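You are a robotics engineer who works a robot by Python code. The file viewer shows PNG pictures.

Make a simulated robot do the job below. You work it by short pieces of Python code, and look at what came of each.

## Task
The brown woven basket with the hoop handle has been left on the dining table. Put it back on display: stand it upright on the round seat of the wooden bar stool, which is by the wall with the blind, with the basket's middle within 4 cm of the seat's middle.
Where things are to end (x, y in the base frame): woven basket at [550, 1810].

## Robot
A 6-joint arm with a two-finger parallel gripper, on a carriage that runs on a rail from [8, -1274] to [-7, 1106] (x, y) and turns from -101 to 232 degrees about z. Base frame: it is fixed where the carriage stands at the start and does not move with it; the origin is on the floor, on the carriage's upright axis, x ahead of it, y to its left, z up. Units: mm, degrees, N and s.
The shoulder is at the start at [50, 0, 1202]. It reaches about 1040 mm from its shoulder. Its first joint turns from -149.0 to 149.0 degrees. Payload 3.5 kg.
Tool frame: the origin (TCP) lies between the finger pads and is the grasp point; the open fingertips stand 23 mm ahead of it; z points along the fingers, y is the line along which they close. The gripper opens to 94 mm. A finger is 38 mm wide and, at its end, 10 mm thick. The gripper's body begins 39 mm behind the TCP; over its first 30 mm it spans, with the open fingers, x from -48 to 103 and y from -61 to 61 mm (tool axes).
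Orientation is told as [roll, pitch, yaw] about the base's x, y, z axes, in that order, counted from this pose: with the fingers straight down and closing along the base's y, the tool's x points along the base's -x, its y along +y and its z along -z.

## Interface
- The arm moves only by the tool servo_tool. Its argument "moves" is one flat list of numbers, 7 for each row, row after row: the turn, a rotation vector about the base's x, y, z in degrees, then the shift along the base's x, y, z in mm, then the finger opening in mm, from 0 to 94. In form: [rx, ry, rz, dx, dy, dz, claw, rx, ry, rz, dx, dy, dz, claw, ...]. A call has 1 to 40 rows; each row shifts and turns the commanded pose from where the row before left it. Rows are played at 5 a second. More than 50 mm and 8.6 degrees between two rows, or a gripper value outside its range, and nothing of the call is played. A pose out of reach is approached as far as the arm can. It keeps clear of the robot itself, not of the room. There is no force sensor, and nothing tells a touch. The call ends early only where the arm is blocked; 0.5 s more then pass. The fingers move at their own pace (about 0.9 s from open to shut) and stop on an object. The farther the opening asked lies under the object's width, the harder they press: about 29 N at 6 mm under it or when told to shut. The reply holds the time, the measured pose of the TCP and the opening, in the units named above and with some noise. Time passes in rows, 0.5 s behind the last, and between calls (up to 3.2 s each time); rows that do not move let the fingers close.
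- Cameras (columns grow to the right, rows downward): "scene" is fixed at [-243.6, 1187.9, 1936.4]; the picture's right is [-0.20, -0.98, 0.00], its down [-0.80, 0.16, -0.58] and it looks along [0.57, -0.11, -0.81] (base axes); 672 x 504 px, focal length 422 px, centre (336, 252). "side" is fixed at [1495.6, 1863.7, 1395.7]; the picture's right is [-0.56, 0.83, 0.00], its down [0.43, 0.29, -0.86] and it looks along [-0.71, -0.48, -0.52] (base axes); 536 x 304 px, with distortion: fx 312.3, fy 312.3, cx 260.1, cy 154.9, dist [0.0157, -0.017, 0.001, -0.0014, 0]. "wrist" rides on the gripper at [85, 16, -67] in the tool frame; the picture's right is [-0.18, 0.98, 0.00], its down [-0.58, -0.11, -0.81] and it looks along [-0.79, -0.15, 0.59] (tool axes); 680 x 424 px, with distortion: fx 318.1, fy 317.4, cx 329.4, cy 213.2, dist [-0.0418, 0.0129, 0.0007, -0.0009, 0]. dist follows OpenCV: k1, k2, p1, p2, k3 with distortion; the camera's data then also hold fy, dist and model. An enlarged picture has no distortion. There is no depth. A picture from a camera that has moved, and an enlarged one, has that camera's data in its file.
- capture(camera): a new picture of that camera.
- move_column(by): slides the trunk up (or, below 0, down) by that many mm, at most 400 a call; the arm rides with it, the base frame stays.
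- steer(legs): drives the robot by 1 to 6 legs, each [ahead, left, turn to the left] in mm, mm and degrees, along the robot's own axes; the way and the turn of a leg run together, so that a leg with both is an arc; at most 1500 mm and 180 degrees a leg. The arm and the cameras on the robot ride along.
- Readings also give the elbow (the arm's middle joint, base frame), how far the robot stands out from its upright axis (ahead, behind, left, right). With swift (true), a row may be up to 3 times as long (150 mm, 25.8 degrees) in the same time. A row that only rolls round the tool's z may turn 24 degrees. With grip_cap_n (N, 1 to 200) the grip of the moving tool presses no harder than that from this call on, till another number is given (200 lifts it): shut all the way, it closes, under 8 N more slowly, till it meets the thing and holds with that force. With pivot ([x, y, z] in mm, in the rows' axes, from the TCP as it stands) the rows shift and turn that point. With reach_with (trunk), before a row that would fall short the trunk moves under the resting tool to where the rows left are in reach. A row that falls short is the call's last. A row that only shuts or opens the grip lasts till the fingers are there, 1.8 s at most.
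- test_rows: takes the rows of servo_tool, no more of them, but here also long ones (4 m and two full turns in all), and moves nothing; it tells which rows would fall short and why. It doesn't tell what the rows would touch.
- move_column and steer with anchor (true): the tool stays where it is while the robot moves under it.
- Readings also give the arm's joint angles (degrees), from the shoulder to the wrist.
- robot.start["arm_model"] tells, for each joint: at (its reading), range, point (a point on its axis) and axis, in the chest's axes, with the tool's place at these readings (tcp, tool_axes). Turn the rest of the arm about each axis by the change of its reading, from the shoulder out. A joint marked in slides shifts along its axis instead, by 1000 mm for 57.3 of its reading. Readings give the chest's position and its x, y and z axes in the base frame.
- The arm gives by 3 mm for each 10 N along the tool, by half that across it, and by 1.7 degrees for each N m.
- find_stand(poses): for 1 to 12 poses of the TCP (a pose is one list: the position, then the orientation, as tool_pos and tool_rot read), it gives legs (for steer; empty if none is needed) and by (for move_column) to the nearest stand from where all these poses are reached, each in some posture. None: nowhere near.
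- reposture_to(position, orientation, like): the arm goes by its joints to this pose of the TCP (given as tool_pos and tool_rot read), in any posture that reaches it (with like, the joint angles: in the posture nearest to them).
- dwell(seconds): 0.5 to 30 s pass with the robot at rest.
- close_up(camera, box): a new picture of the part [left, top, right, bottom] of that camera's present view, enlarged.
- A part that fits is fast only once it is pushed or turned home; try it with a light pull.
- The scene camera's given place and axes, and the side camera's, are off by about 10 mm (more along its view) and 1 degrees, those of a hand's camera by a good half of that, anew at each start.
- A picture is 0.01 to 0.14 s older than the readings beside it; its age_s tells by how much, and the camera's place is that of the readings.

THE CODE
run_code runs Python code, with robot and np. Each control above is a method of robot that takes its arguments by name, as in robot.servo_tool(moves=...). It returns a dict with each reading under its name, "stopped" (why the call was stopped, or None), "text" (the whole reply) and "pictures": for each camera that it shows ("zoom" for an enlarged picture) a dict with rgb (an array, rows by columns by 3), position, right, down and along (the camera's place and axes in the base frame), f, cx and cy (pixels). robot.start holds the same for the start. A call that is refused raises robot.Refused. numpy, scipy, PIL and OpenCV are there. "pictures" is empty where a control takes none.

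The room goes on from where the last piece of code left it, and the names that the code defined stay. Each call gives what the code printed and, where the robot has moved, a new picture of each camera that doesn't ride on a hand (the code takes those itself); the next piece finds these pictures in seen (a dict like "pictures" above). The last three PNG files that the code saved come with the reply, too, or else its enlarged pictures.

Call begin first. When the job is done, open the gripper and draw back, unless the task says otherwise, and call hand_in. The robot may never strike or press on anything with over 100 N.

Request:
begin()

```text
The code runs in /workdir/runs/start0.
clock: 0.0
tool_pos: [575.4, 178.3, 1031.0]
tool_rot: [0.1, 0.0, 0.0]
width: 94.0
joint angles: [-18.7, 0.0, 5.3, 3.5, 0.0, -90.0, 18.6]
elbow: [481.5, 145.3, 1204.5]
trunk travel left (down, up): [-727.0, 243.0]
robot x, y, heading: [0.3, 1.8, 0.1]
stands out: [623.0, 287.0, 1317.0, 1484.0]
chest position: [0.8, -0.4, 1202.4]
chest axes: [[1.0, 0.0, 0.0], [0.0, 1.0, 0.0], [0.0, 0.0, 1.0]]
at 0 s; pictures: scene, side
```

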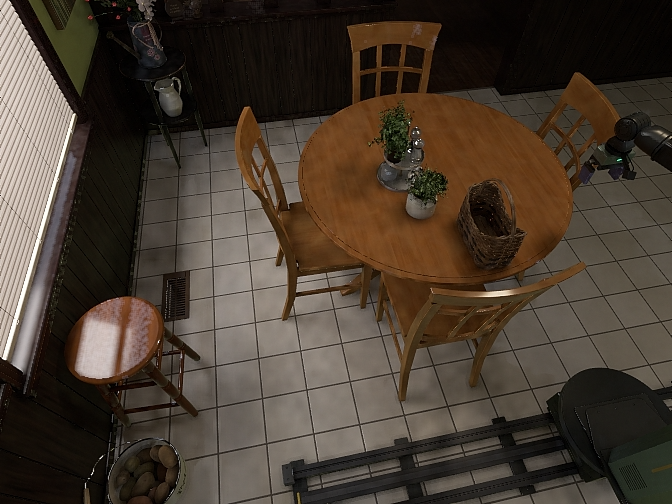

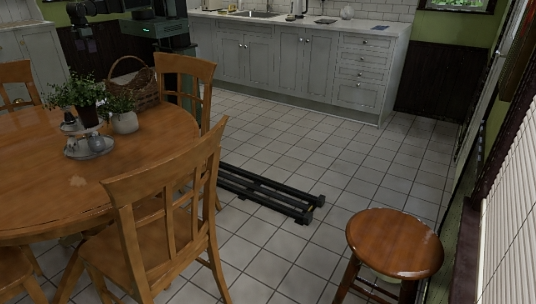

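```python
import json
for k,v in robot.start.items():
    if k!='pictures': print(k, v)
for c,p in robot.start['pictures'].items():
    print(c, {k:v for k,v in p.items() if k!='rgb'})
from PIL import Image
def save(p,name): Image.fromarray(p['rgb']).save(name)
r=robot.close_up(camera='scene', box=[430,160,560,290]); save(r['pictures']['zoom'],'a.png'); print({k:v for k,v in r['pictures']['zoom'].items() if k!='rgb'}); zA=r['pictures']['zoom']
r=robot.close_up(camera='side', box=[80,40,200,140]); save(r['pictures']['zoom'],'b.png'); zB=r['pictures']['zoom']
r=robot.capture(camera='wrist'); save(r['pictures']['wrist'],'c.png'); w0=r['pictures']['wrist']; print({k:v for k,v in w0.items() if k!='rgb'})
```

```text
stopped None
text clock: 0.0
tool_pos: [575.4, 178.3, 1031.0]
tool_rot: [0.1, 0.0, 0.0]
width: 94.0
joint angles: [-18.7, 0.0, 5.3, 3.5, 0.0, -90.0, 18.6]
elbow: [481.5, 145.3, 1204.5]
trunk travel left (down, up): [-727.0, 243.0]
robot x, y, heading: [0.3, 1.8, 0.1]
stands out: [623.0, 287.0, 1317.0, 1484.0]
chest position: [0.8, -0.4, 1202.4]
chest axes: [[1.0, 0.0, 0.0], [0.0, 1.0, 0.0], [0.0, 0.0, 1.0]]
clock 0.0
tool_pos [575.4, 178.3, 1031.0]
tool_rot [0.1, 0.0, 0.0]
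width 94.0
joint angles [-18.7, 0.0, 5.3, 3.5, 0.0, -90.0, 18.6]
elbow [481.5, 145.3, 1204.5]
trunk travel left (down, up) [-727.0, 243.0]
robot x, y, heading [0.3, 1.8, 0.1]
stands out [623.0, 287.0, 1317.0, 1484.0]
chest position [0.8, -0.4, 1202.4]
chest axes [[1.0, 0.0, 0.0], [0.0, 1.0, 0.0], [0.0, 0.0, 1.0]]
arm_model {'at': [-18.67, 0.0, 5.31, 3.53, 0.02, -89.99, 18.64], 'range': [[-147.0, 147.0], [0.0, 0.0], [0.0, 14.0], [0.0, 14.0], [-164.0, 164.0], [-115.0, 115.0], [-172.0, 172.0]], 'point': [[50.0, 0.0, -110.0], [50.0, 0.0, 0.0], [403.1, 119.3, 0.0], [480.3, 145.4, 0.0], [480.3, 145.4, 0.0], [575.1, 177.4, 0.0], [575.1, 177.4, -65.0]], 'axis': [[0.0, 0.0, -1.0], [0.0, 0.0, 0.0], [0.9474, 0.3201, 0.0], [0.9474, 0.3201, 0.0], [0.9474, 0.3201, 0.0], [0.32, -0.9474, -0.0004], [0.0001, 0.0005, -1.0]], 'slides': [False, False, True, True, False, False, False], 'tcp': [575.1, 177.5, -172.0], 'tool_axes': [[-1.0, -0.0005, -0.0001], [-0.0005, 1.0, 0.0005], [0.0001, 0.0005, -1.0]]}
scene {'position': array([-243.6, 1187.9, 1936.4]), 'right': array([-0.1958, -0.9806,  0.    ]), 'down': array([-0.7953,  0.1588, -0.585 ]), 'along': array([ 0.5737, -0.1146, -0.811 ]), 'f': 422.2, 'cx': 336.0, 'cy': 252.0, 'age_s': 0.031}
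wrist {'position': array([ 489.5,  193.2, 1097. ]), 'right': array([0.1833, 0.9831, 0.0015]), 'down': array([ 0.5806, -0.1095,  0.8068]), 'along': array([ 0.7934, -0.147 , -0.5908]), 'f': 318.1, 'cx': 329.4, 'cy': 213.2, 'fy': 317.4, 'dist': array([-0.0418,  0.0129,  0.0007, -0.0009,  0.    ]), 'model': 'radial', 'age_s': 0.02}
side {'position': array([1495.6, 1863.7, 1395.7]), 'right': array([-0.5556,  0.8315,  0.    ]), 'down': array([ 0.4288,  0.2865, -0.8568]), 'along': array([-0.7124, -0.476 , -0.5157]), 'f': 312.3, 'cx': 260.1, 'cy': 154.9, 'fy': 312.3, 'dist': array([ 0.0157, -0.017 ,  0.001 , -0.0014,  0.    ]), 'model': 'radial', 'age_s': 0.033}
{'position': array([-243.6, 1187.9, 1936.4]), 'right': array([-0.1958, -0.9806,  0.    ]), 'down': array([-0.7953,  0.1588, -0.585 ]), 'along': array([ 0.5737, -0.1146, -0.811 ]), 'f': 1636.9, 'cx': -280.4, 'cy': 356.7, 'age_s': 0.031}
{'position': array([ 489.5,  193.2, 1097. ]), 'right': array([0.1833, 0.9831, 0.0015]), 'down': array([ 0.5806, -0.1095,  0.8068]), 'along': array([ 0.7934, -0.147 , -0.5908]), 'f': 318.1, 'cx': 329.4, 'cy': 213.2, 'fy': 317.4, 'dist': array([-0.0418,  0.0129,  0.0007, -0.0009,  0.    ]), 'model': 'radial', 'age_s': 0.02}
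at 0 s; pictures: a.png, b.png, c.png
```

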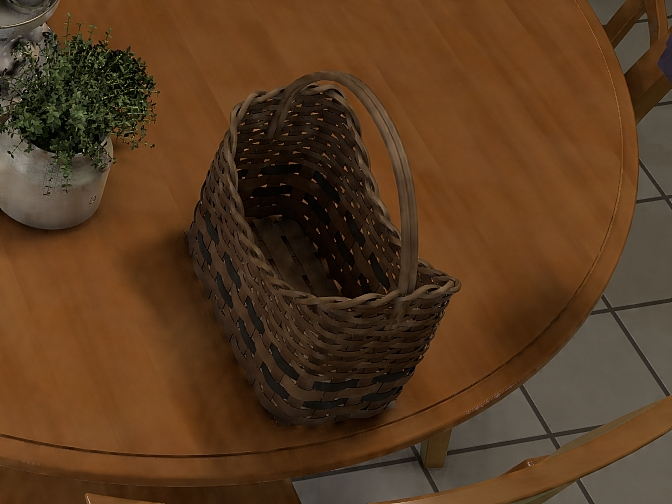

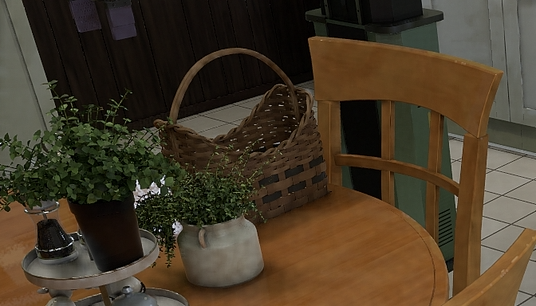

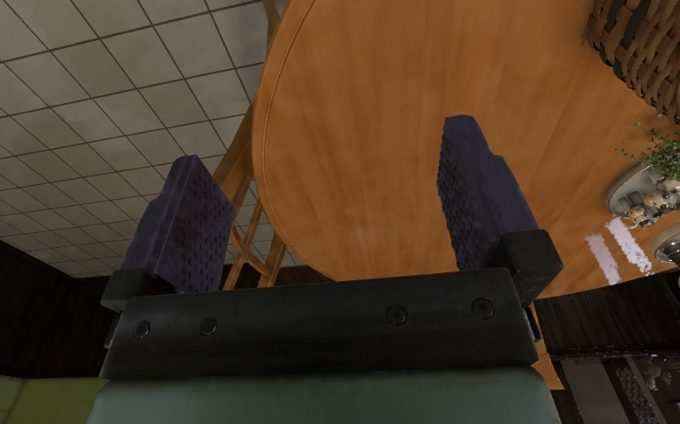

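```python
import cv2
def ray(p,u,v):
    if 'dist' in p and p['dist'] is not None:
        K=np.array([[p['f'],0,p['cx']],[0,p.get('fy',p['f']),p['cy']],[0,0,1]])
        x,y=cv2.undistortPoints(np.array([[[u,v]]],float),K,np.array(p['dist'],float))[0,0]
    else:
        x=(u-p['cx'])/p['f']; y=(v-p['cy'])/p.get('fy',p['f'])
    d=x*np.array(p['right'])+y*np.array(p['down'])+np.array(p['along'])
    return np.array(p['position'],float), d/np.linalg.norm(d)
def onz(p,u,v,z):
    o,d=ray(p,u,v); return o+d*(z-o[2])/d[2]
def tri(*obs):
    A=np.zeros((3,3)); b=np.zeros(3); R=[]
    for p,u,v in obs:
        o,d=ray(p,u,v); M=np.eye(3)-np.outer(d,d); A+=M; b+=M@o; R.append((o,M))
    X=np.linalg.solve(A,b)
    return X.round(1), [round(float(np.linalg.norm(M@(X-o))),1) for o,M in R]
def proj(p,X):
    d=np.array(X,float)-p['position']; c=np.array([d@p['right'],d@p['down'],d@p['along']])
    x,y=c[:2]/c[2]
    if 'dist' in p and p['dist'] is not None:
        k1,k2,p1,p2,k3=p['dist']; r2=x*x+y*y; f=1+k1*r2+k2*r2*r2+k3*r2**3
        x,y=x*f+2*p1*x*y+p2*(r2+2*x*x), y*f+p1*(r2+2*y*y)+2*p2*x*y
    return np.array([p['cx']+p['f']*x,p['cy']+p.get('fy',p['f'])*y])
S=robot.start['pictures']['scene']; D=robot.start['pictures']['side']
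print('handle near end', tri((zA,408,290),(zB,297,110)))
print('handle far end', tri((zA,280,112),(zB,172,122)))
print('handle top', tri((zA,372,105),(zB,235,51)))
print('stool', tri((S,115,338),(D,394,242)))
print('chair top corner L', tri((S,432,290),(D,217,64)))
print('chair top corner R', tri((S,584,263),(D,154,52)))
for z in (730,750,770):
    print(z,[onz(zA,u,v,z).round() for u,v in [(190,255),(280,424),(385,415)]], onz(zB,330,195,z).round())
r=robot.close_up(camera='scene', box=[40,270,220,440]); save(r['pictures']['zoom'],'a.png'); zS=r['pictures']['zoom']
r=robot.close_up(camera='side', box=[320,190,480,300]); save(r['pictures']['zoom'],'b.png'); zD=r['pictures']['zoom']
```

```text
handle near end (array([456.6, 473.8, 894.2]), [7.5, 7.5])
handle far end (array([674.9, 486.7, 915. ]), [32.5, 32.5])
handle top (array([ 562.2,  495.3, 1013.5]), [13.8, 13.8])
stool (array([ 535.2, 1827.6,  530.4]), [11.3, 11.3])
chair top corner L (array([283.4, 808.9, 965. ]), [16.8, 16.8])
chair top corner R (array([293. , 350.7, 960.2]), [23.1, 23.1])
730 [array([639., 555., 730.]), array([441., 547., 730.]), array([432., 452., 730.])] [421. 468. 730.]
750 [array([625., 566., 750.]), array([430., 557., 750.]), array([421., 464., 750.])] [454. 510. 750.]
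770 [array([610., 576., 770.]), array([418., 568., 770.]), array([410., 476., 770.])] [486. 552. 770.]
at 0 s; pictures: a.png, b.png
```

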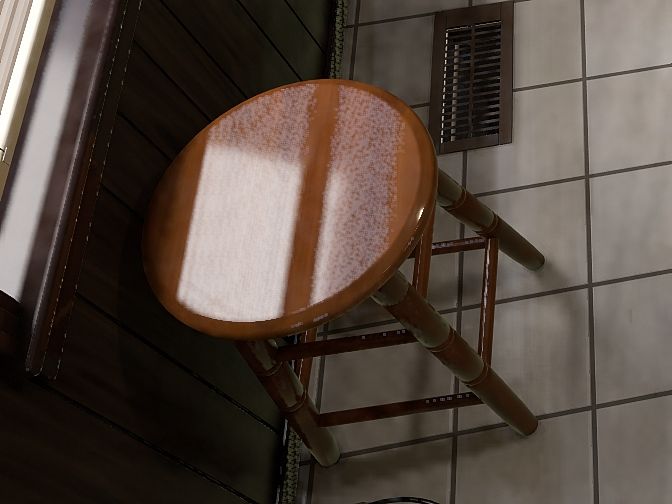

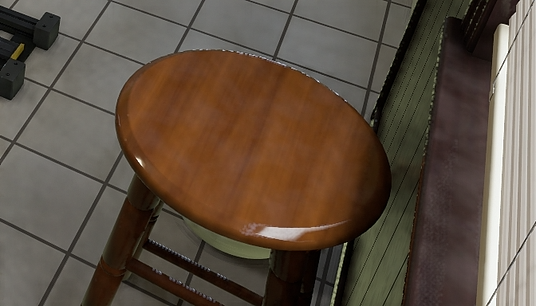

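```python
from scipy.spatial.transform import Rotation as Rot
state={}
def show(r):
    state.update({k:v for k,v in r.items() if k not in('pictures','text')})
    print({k:r[k] for k in ('stopped','clock','tool_pos','tool_rot','width','joint angles','trunk travel left (down, up)','robot x, y, heading') if k in r})
    return r
def Rof(rpy): return Rot.from_euler('xyz',rpy,degrees=True)
def rows_to(pos,rpy=None,w=None,step=30,astep=5,p0=None,r0=None):
    p0=np.array(state['tool_pos'] if p0 is None else p0); r0=state['tool_rot'] if r0 is None else r0
    d=np.array(pos)-p0
    rv=np.zeros(3) if rpy is None else (Rof(rpy)*Rof(r0).inv()).as_rotvec(degrees=True)
    n=int(max(1,np.ceil(np.linalg.norm(d)/step),np.ceil(np.linalg.norm(rv)/astep)))
    return [float(x) for _ in range(n) for x in (*(rv/n),*(d/n),w)]
def go(pos,rpy=None,w=94,step=30,astep=5,**kw):
    return show(robot.servo_tool(moves=rows_to(pos,rpy,w,step,astep),**kw))
def wrist(name):
    p=robot.capture(camera='wrist')['pictures']['wrist']; save(p,name); return p
show(robot.move_column(by=200))
m=rows_to([470,480,1230],[0,25,0],94)
print(robot.test_rows(moves=m)['text'])
```

```text
{'stopped': None, 'clock': 2.6, 'tool_pos': [575.4, 177.6, 1231.7], 'tool_rot': [0.1, 0.0, 0.0], 'width': 94.0, 'joint angles': [-18.7, 0.0, 5.3, 3.5, 0.0, -90.0, 18.7], 'trunk travel left (down, up)': [-927.0, 43.0], 'robot x, y, heading': [0.3, 1.8, 0.1]}
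would fall short: row 4, 6, 8, 10 (row 4: the arm can't take that pose from this posture; short by 20.0 mm and 2.0 degrees; no clear posture reaches the last pose from here; with reach_with the robot looks for a place from which the rows are in reach)
at 3 s; pictures: scene, side
```

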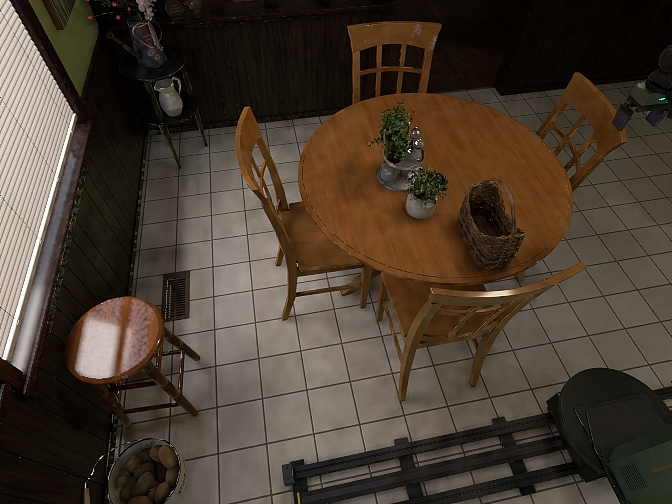

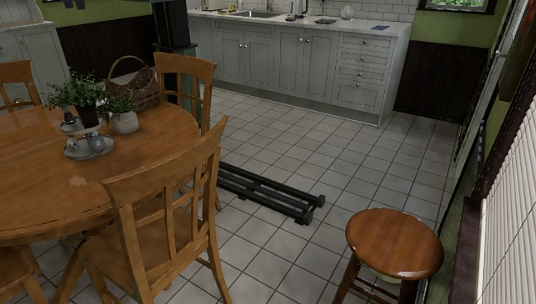

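```python
for pos,rpy in [([470,480,1231.7],[0,0,0]),([400,480,1231.7],[0,0,0]),([400,480,1247.7],[0,25,0]),([400,480,1247.7],[0,-25,0]),([470,480,1200],[0,0,0]),([470,480,1100],[0,0,0])]:
    print(pos,rpy,robot.test_rows(moves=rows_to(pos,rpy,94))['text'])
```

```text
[470, 480, 1231.7] [0, 0, 0] every row is in reach
[400, 480, 1231.7] [0, 0, 0] every row is in reach
[400, 480, 1247.7] [0, 25, 0] would fall short: row 3 (row 3: the arm can't take that pose from this posture; short by 29.0 mm and 2.0 degrees; another posture of the arm reaches the last pose; with reach_with the robot looks for a place from which the rows are in reach)
[400, 480, 1247.7] [0, -25, 0] would fall short: row 3 (row 3: the arm can't take that pose from this posture; short by 29.0 mm and 2.0 degrees; another posture of the arm reaches the last pose; with reach_with the robot looks for a place from which the rows are in reach)
[470, 480, 1200] [0, 0, 0] would fall short: row 1, 2, 3, 4, 5, 6, 7, 8, 9, 10, 11 (row 1: the arm can't take that pose from this posture; short by 10.0 mm and 0.0 degrees; no clear posture reaches the last pose from here; with reach_with the robot looks for a place from which the rows are in reach)
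[470, 480, 1100] [0, 0, 0] would fall short: row 1, 2, 3, 4, 5, 6, 7, 8, 9, 10, 11, 12 (row 1: the arm can't take that pose from this posture; short by 26.0 mm and 0.0 degrees; no clear posture reaches the last pose from here; with reach_with the robot looks for a place from which the rows are in reach)
at 3 s; pictures: scene, side
```

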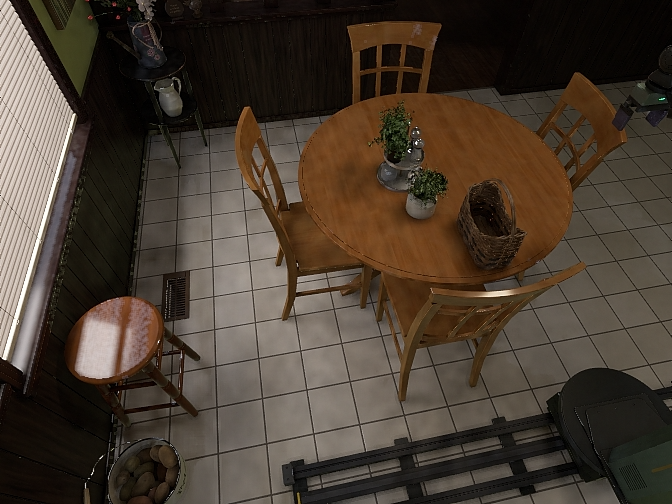

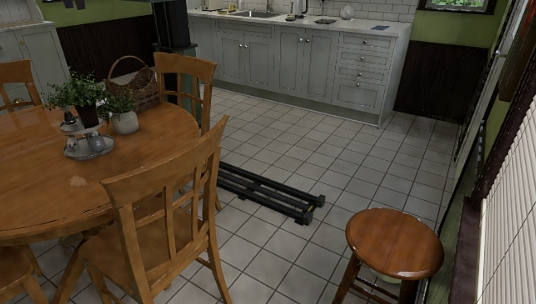

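```python
def goxy(x,y,yaw=0,w=94,**kw):
    return go([x,y,state['tool_pos'][2]],[0,0,yaw],w,**kw)
goxy(400,380); w1=wrist('a.png')
goxy(400,500); w2=wrist('b.png')
goxy(400,620); w3=wrist('c.png')
```

```text
{'stopped': None, 'clock': 4.9, 'tool_pos': [400.8, 380.5, 1230.3], 'tool_rot': [0.0, -0.1, 0.0], 'width': 94.0, 'joint angles': [-47.5, 0.0, 4.2, 2.5, -0.1, -90.0, 47.4], 'trunk travel left (down, up)': [-927.0, 43.0], 'robot x, y, heading': [0.3, 1.8, 0.1]}
{'stopped': None, 'clock': 6.1, 'tool_pos': [399.3, 500.5, 1230.2], 'tool_rot': [0.0, 0.0, 0.0], 'width': 94.0, 'joint angles': [-55.1, 0.0, 6.8, 5.2, -0.1, -90.1, 55.1], 'trunk travel left (down, up)': [-927.0, 43.0], 'robot x, y, heading': [0.3, 1.8, 0.1]}
{'stopped': None, 'clock': 7.3, 'tool_pos': [398.5, 619.1, 1231.2], 'tool_rot': [0.0, 0.0, 0.0], 'width': 94.0, 'joint angles': [-60.6, 0.0, 9.7, 8.1, -0.1, -90.1, 60.6], 'trunk travel left (down, up)': [-927.0, 43.0], 'robot x, y, heading': [0.3, 1.8, 0.1]}
at 7 s; pictures: scene, side, a.png, b.png, c.png
```

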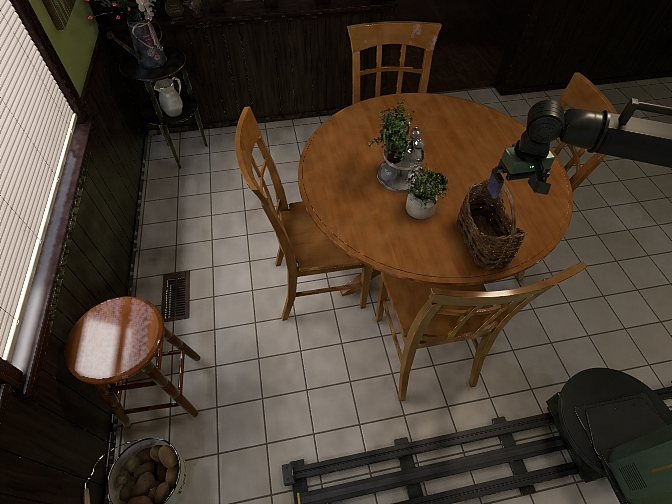

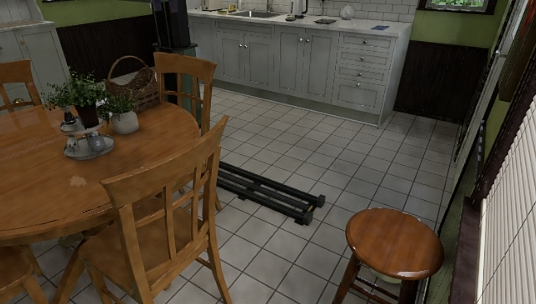

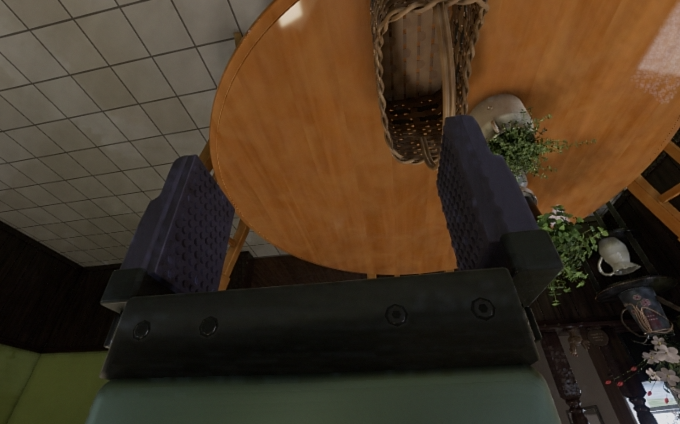

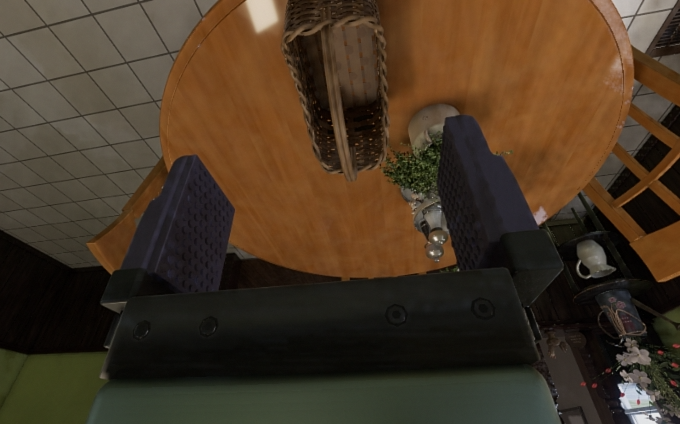

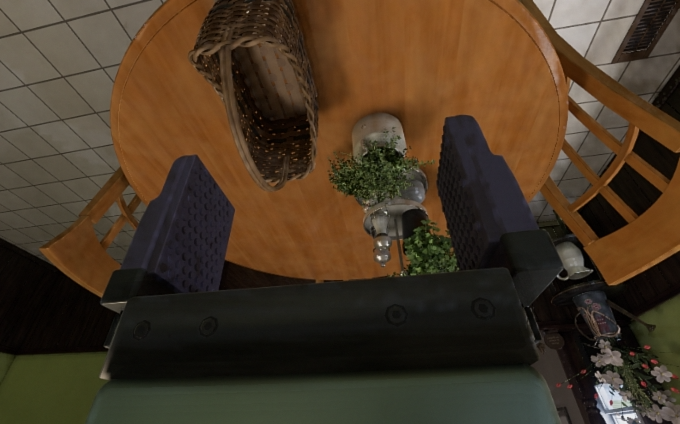

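```python
def zoom(cam,box,name,gain=1.0):
    p=robot.close_up(camera=cam,box=box)['pictures']['zoom']
    im=(255*(p['rgb']/255.)**(1/gain)).astype(np.uint8)
    Image.fromarray(im).save(name); return p
def zoom_at(X,half,name,cam='wrist',gain=1.4):
    p=robot.capture(camera=cam)['pictures'][cam]
    u,v=proj(p,X); H,W=p['rgb'].shape[:2]; hw=half*W/H
    u=np.clip(u,hw,W-hw); v=np.clip(v,half,H-half)
    return zoom(cam,[int(u-hw),int(v-half),int(u+hw),int(v+half)],name,gain)
goxy(320,640); z3=zoom_at([550,500,900],115,'c.png')
goxy(320,490); z2=zoom_at([550,500,900],115,'b.png')
goxy(340,380); z1=zoom_at([550,500,900],115,'a.png')
```

```text
{'stopped': None, 'clock': 8.3, 'tool_pos': [320.9, 639.7, 1231.0], 'tool_rot': [0.1, -0.1, 0.0], 'width': 94.0, 'joint angles': [-67.2, 0.0, 9.2, 7.7, -0.1, -90.0, 67.2], 'trunk travel left (down, up)': [-927.0, 43.0], 'robot x, y, heading': [0.3, 1.8, 0.1]}
{'stopped': None, 'clock': 9.7, 'tool_pos': [319.1, 490.0, 1231.2], 'tool_rot': [-0.2, 0.1, 0.0], 'width': 94.0, 'joint angles': [-61.2, 0.0, 5.3, 3.8, 0.0, -90.2, 61.1], 'trunk travel left (down, up)': [-927.0, 43.0], 'robot x, y, heading': [0.3, 1.8, 0.1]}
{'stopped': None, 'clock': 10.9, 'tool_pos': [340.1, 379.4, 1230.4], 'tool_rot': [0.1, 0.1, 0.1], 'width': 94.0, 'joint angles': [-52.6, 0.0, 3.0, 1.6, 0.2, -90.1, 52.5], 'trunk travel left (down, up)': [-927.0, 43.0], 'robot x, y, heading': [0.3, 1.8, 0.1]}
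at 11 s; pictures: scene, side, c.png, b.png, a.png
```

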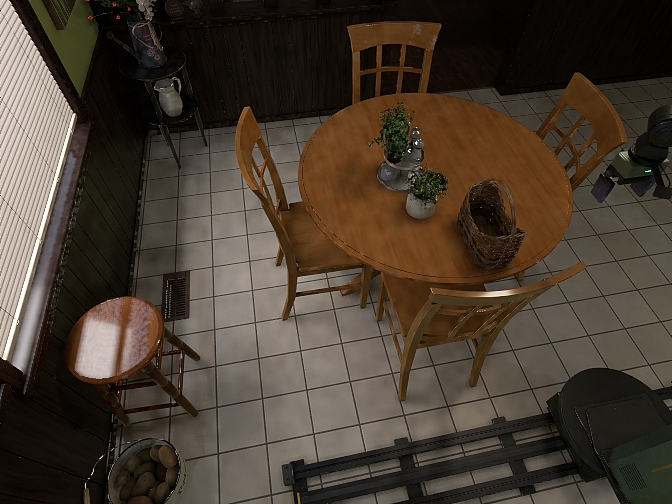

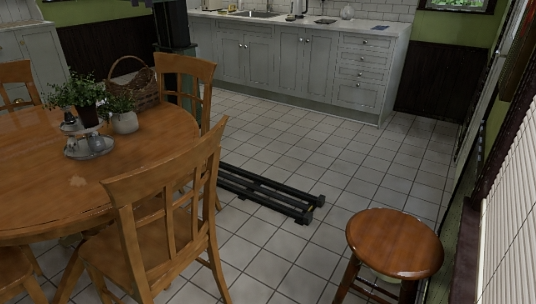

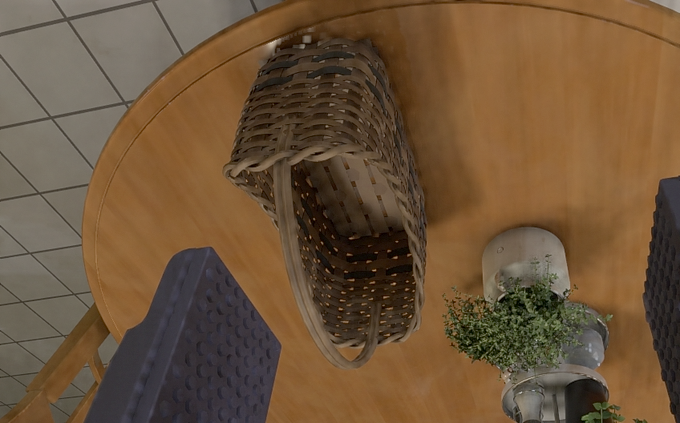

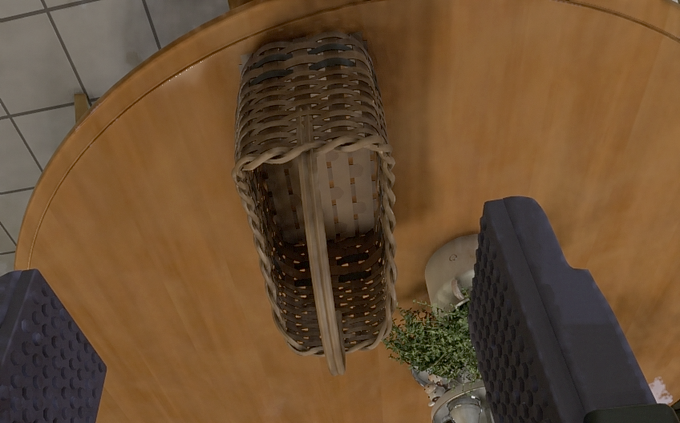

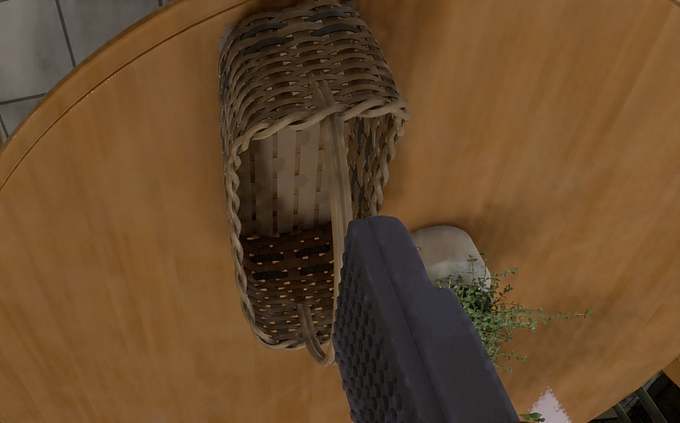

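```python
print('near end at rim', tri((z3,281,163),(z2,306,152),(z1,332,115)))
print('near end low', tri((z3,287,125),(z2,305,116),(z1,320,82)))
print('far end low', tri((z3,377,301),(z1,303,303)))
print('rim corner -y near', tri((z3,226,171),(z2,235,173),(z1,231,152)))
# handle plane from the z2 view
for u,v in [(306,160),(311,210),(319,260),(327,310),(333,345),(338,372)]:
    print('z2',[onz(z2,u,v,z).round() for z in (900,1000)])
pts3=[(282,180),(286,215),(293,255),(303,295),(317,330),(333,355),(348,365),(362,359),(372,340),(376,315)]
o2,da=ray(z2,306,160); _,db=ray(z2,338,372); n=np.cross(da,db); n/=np.linalg.norm(n); print(n)
for u,v in pts3:
    o,d=ray(z3,u,v); t=(o2-o)@n/(d@n); print((o+t*d).round(1))
print('base corners near', tri((z3,281,40),(z2,250,50),(z1,228,25)), tri((z3,372,42),(z2,358,35),(z1,352,3)))
```

```text
near end at rim (array([464.5, 484.1, 933.3]), [1.5, 1.4, 0.2])
near end low (array([460.7, 484.2, 892.6]), [0.4, 1.5, 1.4])
far end low (array([694.1, 485.5, 874.6]), [1.1, 1.1])
rim corner -y near (array([491.2, 421.3, 901.6]), [5.2, 2.7, 5.5])
z2 [array([491., 481., 900.]), array([ 426.,  487., 1000.])]
z2 [array([538., 478., 900.]), array([ 461.,  485., 1000.])]
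z2 [array([595., 478., 900.]), array([ 504.,  485., 1000.])]
z2 [array([663., 478., 900.]), array([ 555.,  485., 1000.])]
z2 [array([721., 478., 900.]), array([ 598.,  485., 1000.])]
z2 [array([771., 479., 900.]), array([ 636.,  486., 1000.])]
[-0.00717202 -0.99826471  0.05844762]
[473.2 483.6 944.4]
[487.1 484.9 967.6]
[506.2 486.1 990.3]
[ 530.2  487.  1008.9]
[ 561.3  487.4 1018.4]
[ 597.8  487.  1016.8]
[ 634.6  485.8 1001.7]
[672.6 483.6 968.1]
[703.  480.6 921. ]
[714.9 477.9 875.4]
base corners near (array([483.3, 434.4, 705.5]), [7.2, 3.9, 4.9]) (array([472.8, 536. , 751.8]), [1.5, 1.7, 0.7])
at 11 s; pictures: none, as the robot has not moved
```

```python
goxy(578,250,yaw=90,astep=8); z4=zoom_at([578,485,880],115,'a.png')
goxy(660,250,yaw=90); z5=zoom_at([578,485,880],115,'b.png')
goxy(500,200,yaw=90); z6=zoom_at([578,485,880],115,'c.png')
```

```text
{'stopped': None, 'clock': 13.8, 'tool_pos': [579.2, 250.1, 1229.9], 'tool_rot': [0.1, 0.3, 90.0], 'width': 94.0, 'joint angles': [-25.4, 0.0, 6.0, 4.7, -0.1, -90.2, -64.6], 'trunk travel left (down, up)': [-927.0, 43.0], 'robot x, y, heading': [0.3, 1.8, 0.1]}
{'stopped': None, 'clock': 14.8, 'tool_pos': [658.9, 251.2, 1230.1], 'tool_rot': [0.0, -0.3, 89.9], 'width': 94.0, 'joint angles': [-22.4, 0.0, 8.0, 6.8, 0.3, -89.9, -67.6], 'trunk travel left (down, up)': [-927.0, 43.0], 'robot x, y, heading': [0.3, 1.8, 0.1]}
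{'stopped': None, 'clock': 16.6, 'tool_pos': [500.0, 200.5, 1231.6], 'tool_rot': [-0.1, 0.3, 89.9], 'width': 94.0, 'joint angles': [-24.1, 0.0, 3.2, 2.0, -0.2, -89.9, -65.8], 'trunk travel left (down, up)': [-927.0, 43.0], 'robot x, y, heading': [0.3, 1.8, 0.1]}
at 17 s; pictures: scene, side, a.png, b.png, c.png
```

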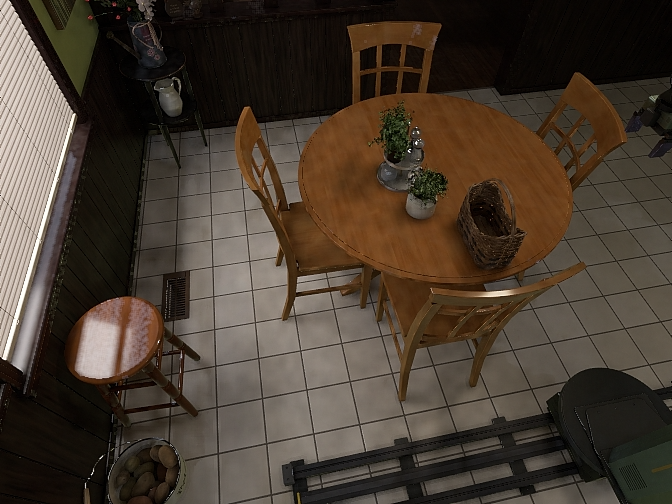

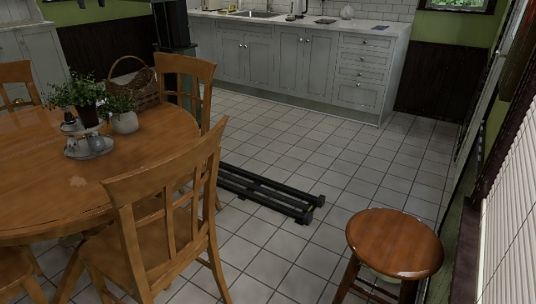

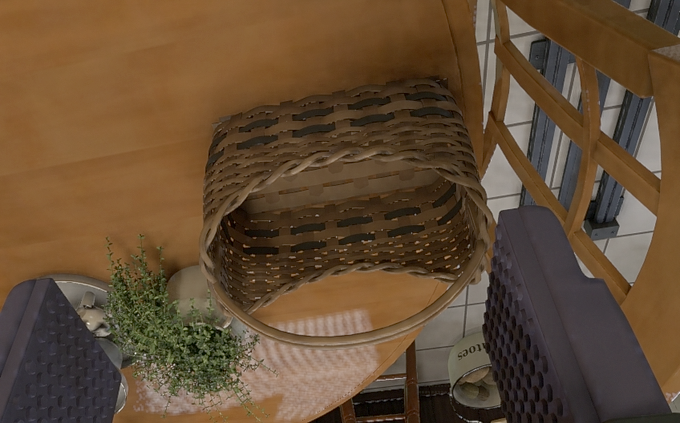

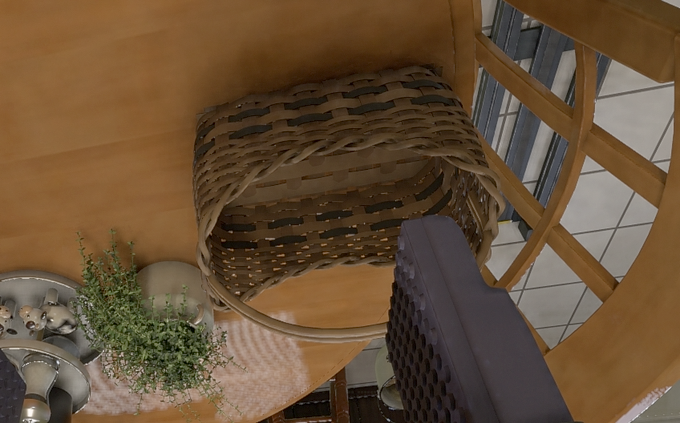

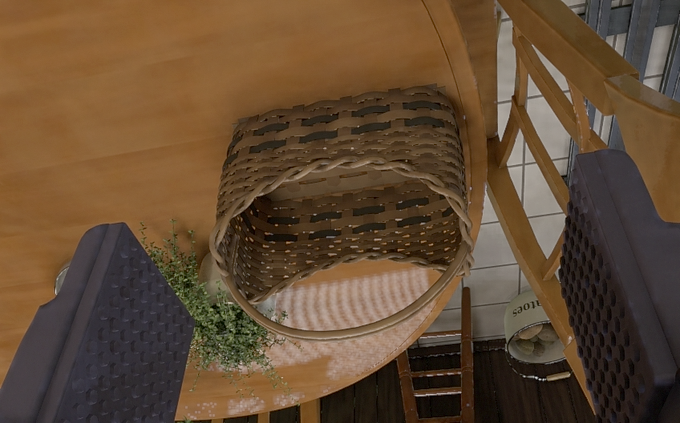

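```python
def ony(p,u,v,y):
    o,d=ray(p,u,v); return o+d*(y-o[1])/d[1]
print('base corner near', tri((z4,446,80),(z5,440,66),(z6,443,87)))
print('base corner far', tri((z4,214,122),(z5,198,113),(z6,235,121)))
print('dark patch', tri((z4,313,114),(z5,306,102),(z6,318,120)))
for u,v in [(215,285),(240,315),(280,336),(320,342),(360,339),(400,328),(440,305),(470,270)]:
    print(ony(z4,u,v,486).round(1))
print()
for u,v in [(225,275),(250,310),(290,333),(330,335),(370,329),(410,311),(445,280)]:
    print(ony(z6,u,v,486).round(1))
print(robot.find_stand(poses=[[550,1810,1231,0,0,0],[550,1810,800,0,0,0]]))
```

```text
base corner near (array([466. , 445.8, 754.3]), [1.3, 0.8, 0.5])
base corner far (array([691.7, 450. , 745.9]), [0.5, 0.7, 1.2])
dark patch (array([591. , 433.2, 796. ]), [1.3, 0.3, 1.0])
[685.8 486.  943.9]
[662.  486.  982.7]
[ 629.2  486.  1010.2]
[ 598.9  486.  1021.1]
[ 569.4  486.  1022.9]
[ 539.7  486.  1017.1]
[508.4 486.  999.6]
[480.8 486.  967.5]

[687.9 486.  937.8]
[657.3 486.  984.1]
[ 618.   486.  1014.4]
[ 583.1  486.  1021.1]
[ 549.5  486.  1019.4]
[ 515.9  486.  1005.4]
[484.9 486.  976.4]
{'stopped': None, 'text': 'legs: None\nby: None', 'legs': None, 'by': None, 'pictures': {}}
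at 17 s; pictures: scene, side
```

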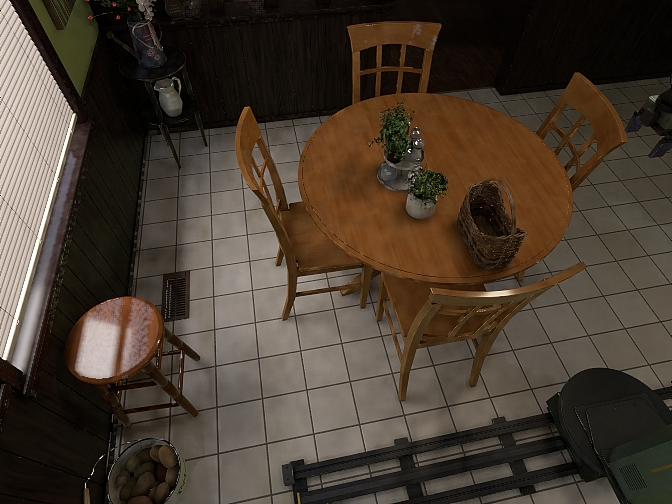

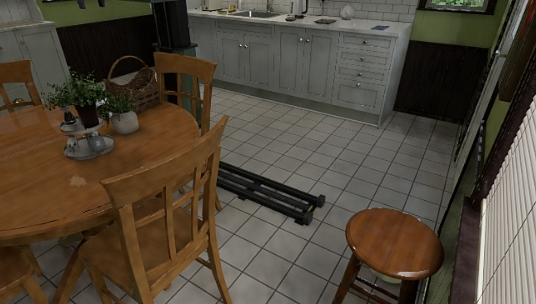

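```python
print(robot.find_stand(poses=[[550,1810,800,0,0,0]]))
print(robot.find_stand(poses=[[550,1810,800,0,0,50]]))
print(state['stands out'])
zc=zoom('scene',[380,260,672,504],'a.png',1.6)
zd=zoom('side',[100,0,330,130],'b.png',1.6)
for u,v in [(403,399),(473,385)]: print('chair foot',onz(S,u,v,0).round())
for z in (150,200,250,300):
    print(z,[onz(S,u,v,z).round() for u,v in [(600,369),(562,392),(650,388),(560,420)]])
```

```text
{'stopped': None, 'text': 'legs: None\nby: None', 'legs': None, 'by': None, 'pictures': {}}
{'stopped': None, 'text': 'legs: None\nby: None', 'legs': None, 'by': None, 'pictures': {}}
[561.0, 287.0, 1317.0, 1484.0]
chair foot [264. 778.   0.]
chair foot [262. 443.   0.]
150 [array([180., -67., 150.]), array([121., 145., 150.]), array([  64., -229.,  150.]), array([ 19., 209., 150.])]
200 [array([168., -32., 200.]), array([111., 174., 200.]), array([  55., -189.,  200.]), array([ 12., 237., 200.])]
250 [array([157.,   3., 250.]), array([101., 203., 250.]), array([  46., -150.,  250.]), array([  4., 264., 250.])]
300 [array([145.,  38., 300.]), array([ 90., 232., 300.]), array([  38., -110.,  300.]), array([ -3., 292., 300.])]
at 17 s; pictures: scene, side, a.png, b.png
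```

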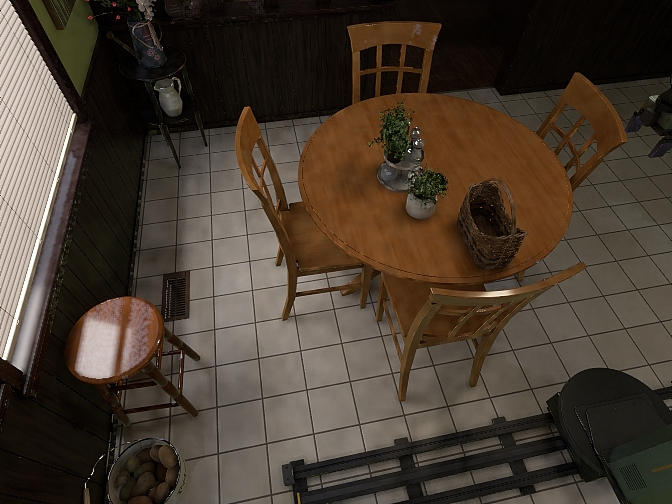

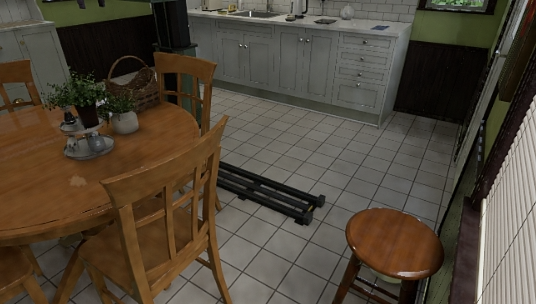

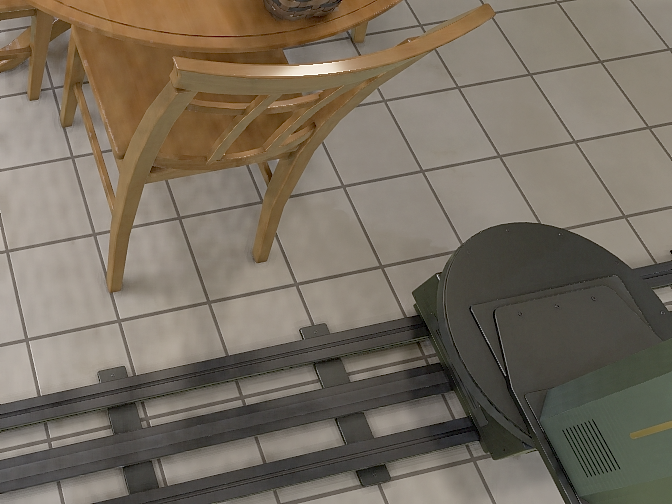

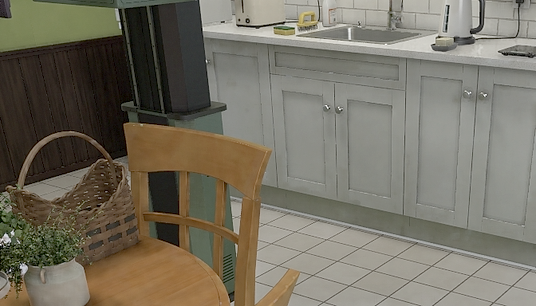

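```python
goxy(400,250,yaw=35.5,astep=8)
a=np.radians(35.5); ax=np.array([np.sin(a),-np.cos(a),0])  # fingers swing forward
m=[float(x) for _ in range(13) for x in (*(ax*5),0,0,0,94)]
try:
    print(robot.test_rows(moves=m,pivot=[0,0,172])['text'])
except Exception as e: print(e)
```

```text
{'stopped': None, 'clock': 18.4, 'tool_pos': [400.3, 250.8, 1229.8], 'tool_rot': [-0.2, -0.2, 35.3], 'width': 94.0, 'joint angles': [-35.6, 0.0, 1.4, 0.3, -0.2, -89.9, 0.3], 'trunk travel left (down, up)': [-927.0, 43.0], 'robot x, y, heading': [0.3, 1.8, 0.1]}
every row is in reach
at 18 s; pictures: scene, side
```

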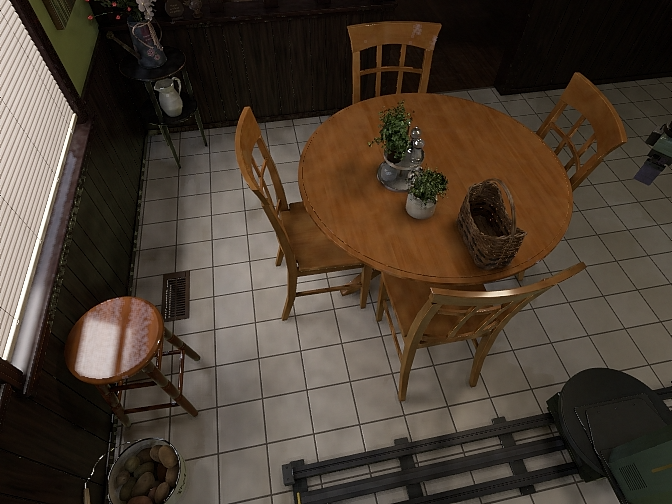

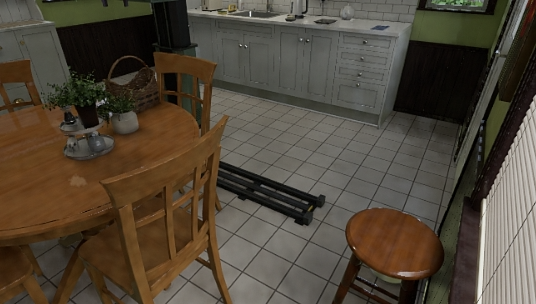

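```python
show(robot.servo_tool(moves=m,pivot=[0,0,172]))
wu=robot.capture(camera='wrist')['pictures']['wrist']
Image.fromarray((255*(wu['rgb'][::-1,::-1]/255.)**(1/1.5)).astype(np.uint8)).save('a.png')
print({k:v for k,v in wu.items() if k!='rgb'})
tz=Rof(state['tool_rot']).apply([0,0,-1.])
m2=[float(x) for _ in range(13) for x in (*(-ax*5),0,0,0,94)]
show(robot.servo_tool(moves=m2,pivot=list(map(float,-172*tz))))
```

```text
{'stopped': None, 'clock': 21.3, 'tool_pos': [526.5, 339.2, 1329.6], 'tool_rot': [0.0, -65.1, 35.6], 'width': 94.0, 'joint angles': [-35.5, 0.0, 1.4, 0.3, 0.0, -24.9, 0.0], 'trunk travel left (down, up)': [-927.0, 43.0], 'robot x, y, heading': [0.3, 1.8, 0.1]}
{'position': array([ 438.8,  296.5, 1279.2]), 'right': array([-0.5071,  0.8453,  0.1682]), 'down': array([-0.3331, -0.3721,  0.8664]), 'along': array([0.7949, 0.3833, 0.4703]), 'f': 318.1, 'cx': 329.4, 'cy': 213.2, 'fy': 317.4, 'dist': array([-0.0418,  0.0129,  0.0007, -0.0009,  0.    ]), 'model': 'radial', 'age_s': 0.034}
{'stopped': None, 'clock': 24.4, 'tool_pos': [400.9, 248.8, 1230.1], 'tool_rot': [0.1, -0.4, 35.7], 'width': 94.0, 'joint angles': [-35.4, 0.0, 1.4, 0.3, 0.1, -89.7, -0.2], 'trunk travel left (down, up)': [-927.0, 43.0], 'robot x, y, heading': [0.3, 1.8, 0.1]}
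at 24 s; pictures: scene, side, a.png
```

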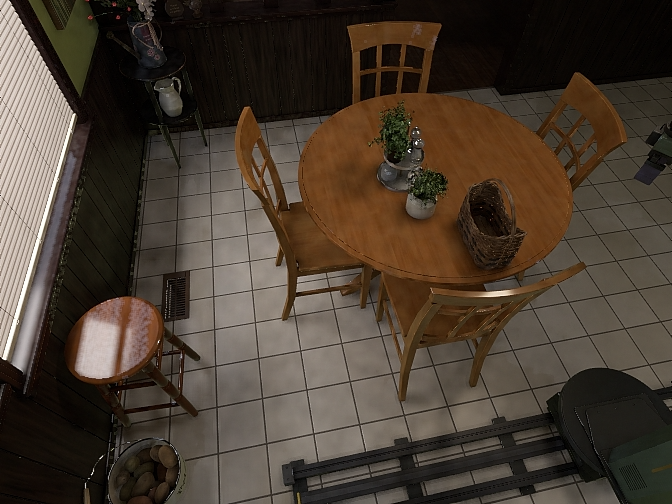

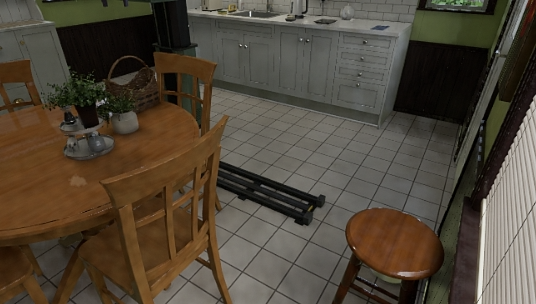

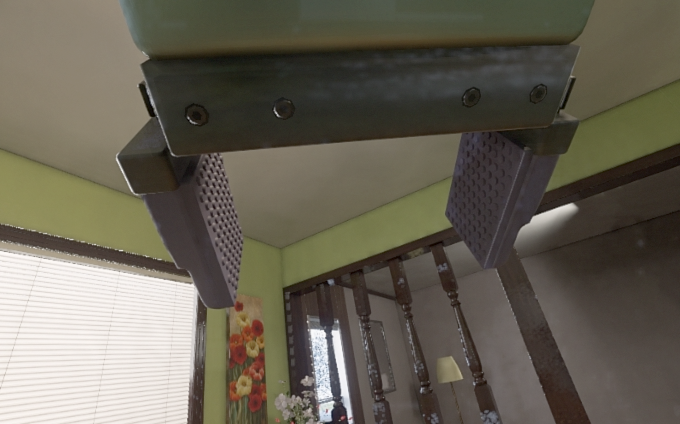

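```python
show(robot.steer(legs=[[0,550,0]]))
w7=wrist('a.png')
print(state['stands out'])
```

```text
{'stopped': None, 'clock': 27.8, 'tool_pos': [397.5, 807.0, 1229.4], 'tool_rot': [0.1, -0.4, 35.8], 'width': 94.0, 'joint angles': [-35.4, 0.0, 1.4, 0.3, 0.1, -89.7, -0.2], 'trunk travel left (down, up)': [-927.0, 43.0], 'robot x, y, heading': [-0.3, 552.9, -0.0]}
[452.0, 287.0, 761.0, 2040.0]
at 28 s; pictures: scene, side, a.png
```

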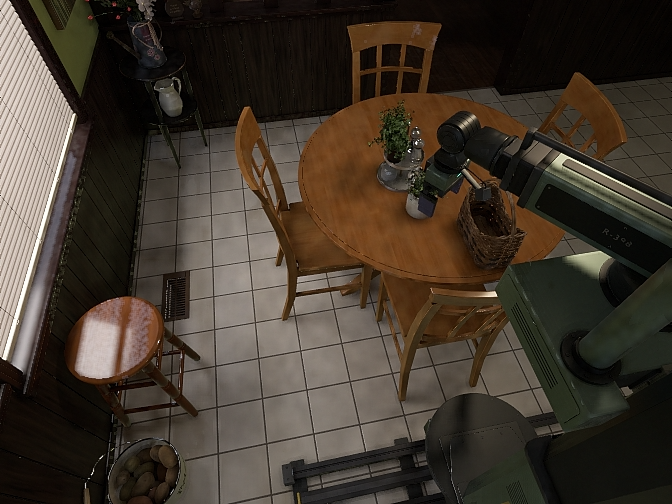

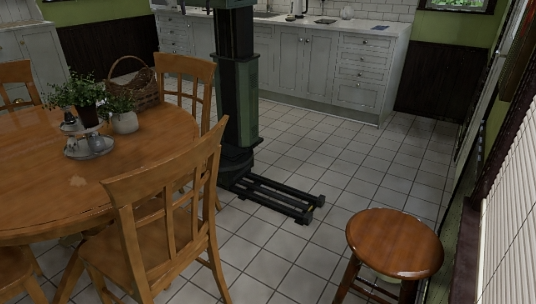

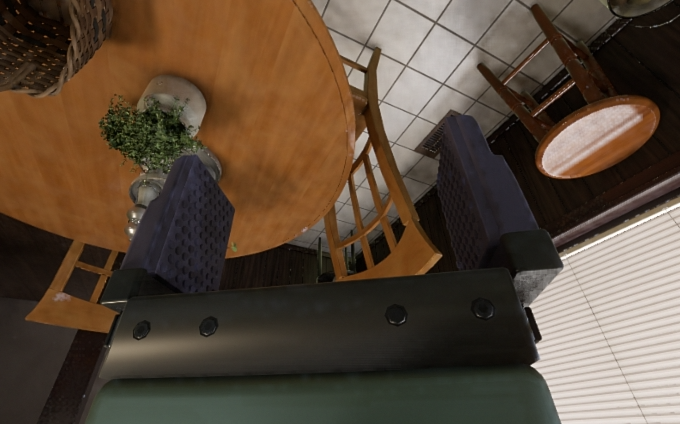

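```python
show(robot.steer(legs=[[-5,548,0]]))
show(robot.steer(legs=[[0,0,30]]))
w8=wrist('a.png')
print(state['stands out'], state['chest position'])
for y in (0,30,50,90,140):
    print(robot.test_rows(moves=rows_to([550,1810,state['tool_pos'][2]],[0,0,y],94))['text'])
```

```text
{'stopped': None, 'clock': 31.2, 'tool_pos': [392.2, 1351.0, 1230.2], 'tool_rot': [0.0, -0.3, 35.9], 'width': 94.0, 'joint angles': [-35.4, 0.0, 1.4, 0.3, 0.1, -89.7, -0.2], 'trunk travel left (down, up)': [-927.0, 43.0], 'robot x, y, heading': [-4.6, 1098.4, 0.4]}
{'stopped': None, 'clock': 33.1, 'tool_pos': [213.0, 1517.9, 1231.5], 'tool_rot': [0.0, -0.2, 65.9], 'width': 94.0, 'joint angles': [-35.4, 0.0, 1.4, 0.3, 0.1, -89.7, -0.2], 'trunk travel left (down, up)': [-927.0, 43.0], 'robot x, y, heading': [-7.4, 1099.0, 30.4]}
[453.0, 1391.0, 311.0, 2302.0] [-7.3, 1100.3, 1402.1]
every row is in reach
every row is in reach
every row is in reach
every row is in reach
every row is in reach
at 33 s; pictures: scene, side, a.png
```

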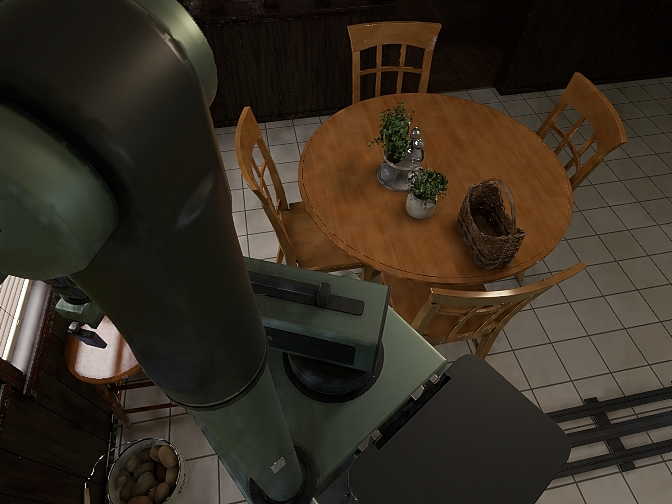

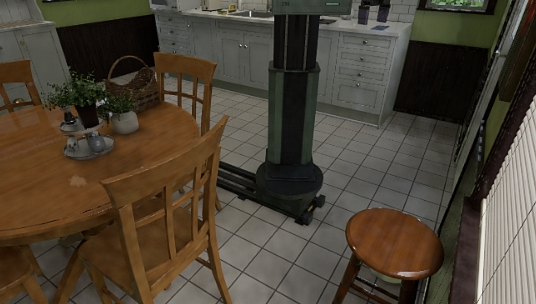

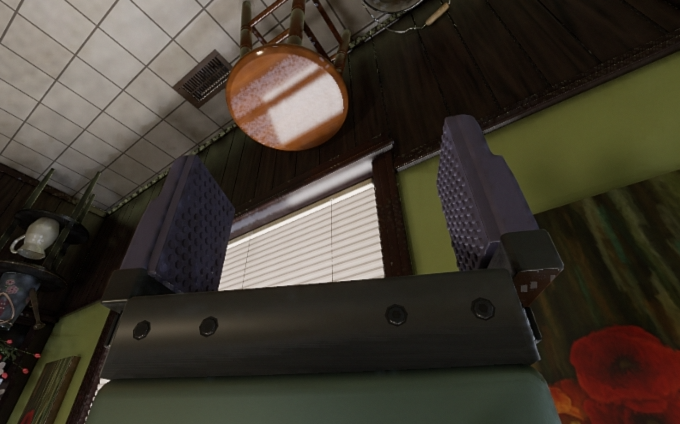

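```python
for z in (1250,1290): print([onz(seen['scene'],u,v,z).round() for u,v in [(447,362),(390,287),(570,440),(470,353)]])
s1=zoom_at([550,1810,550],90,'a.png',gain=1.2)
show(robot.move_column(by=-150))
goxy(440,1480,yaw=75); s2=zoom_at([550,1810,550],100,'b.png',gain=1.2)
goxy(290,1740,yaw=20); s3=zoom_at([550,1810,550],100,'c.png',gain=1.2)
```

```text
[array([ -19.,  952., 1250.]), array([ 142., 1007., 1250.]), array([-172.,  812., 1250.]), array([ -12.,  908., 1250.])]
[array([ -32.,  966., 1290.]), array([ 119., 1017., 1290.]), array([-177.,  834., 1290.]), array([ -25.,  924., 1290.])]
{'stopped': None, 'clock': 35.4, 'tool_pos': [213.0, 1516.8, 1081.2], 'tool_rot': [0.0, -0.2, 65.9], 'width': 94.0, 'joint angles': [-35.4, 0.0, 1.4, 0.3, 0.1, -89.7, -0.3], 'trunk travel left (down, up)': [-777.0, 193.0], 'robot x, y, heading': [-7.4, 1099.0, 30.4]}
{'stopped': None, 'clock': 37.5, 'tool_pos': [441.9, 1481.2, 1080.2], 'tool_rot': [0.0, -0.1, 74.8], 'width': 94.0, 'joint angles': [-11.1, 0.0, 4.5, 3.5, 0.1, -90.0, -33.5], 'trunk travel left (down, up)': [-777.0, 193.0], 'robot x, y, heading': [-7.4, 1099.0, 30.4]}
{'stopped': None, 'clock': 40.2, 'tool_pos': [288.8, 1740.0, 1081.7], 'tool_rot': [-0.3, 0.0, 20.0], 'width': 94.0, 'joint angles': [-37.6, 0.0, 8.1, 7.1, -0.3, -90.1, 47.7], 'trunk travel left (down, up)': [-777.0, 193.0], 'robot x, y, heading': [-7.4, 1099.0, 30.4]}
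at 40 s; pictures: scene, side, a.png, b.png, c.png
```

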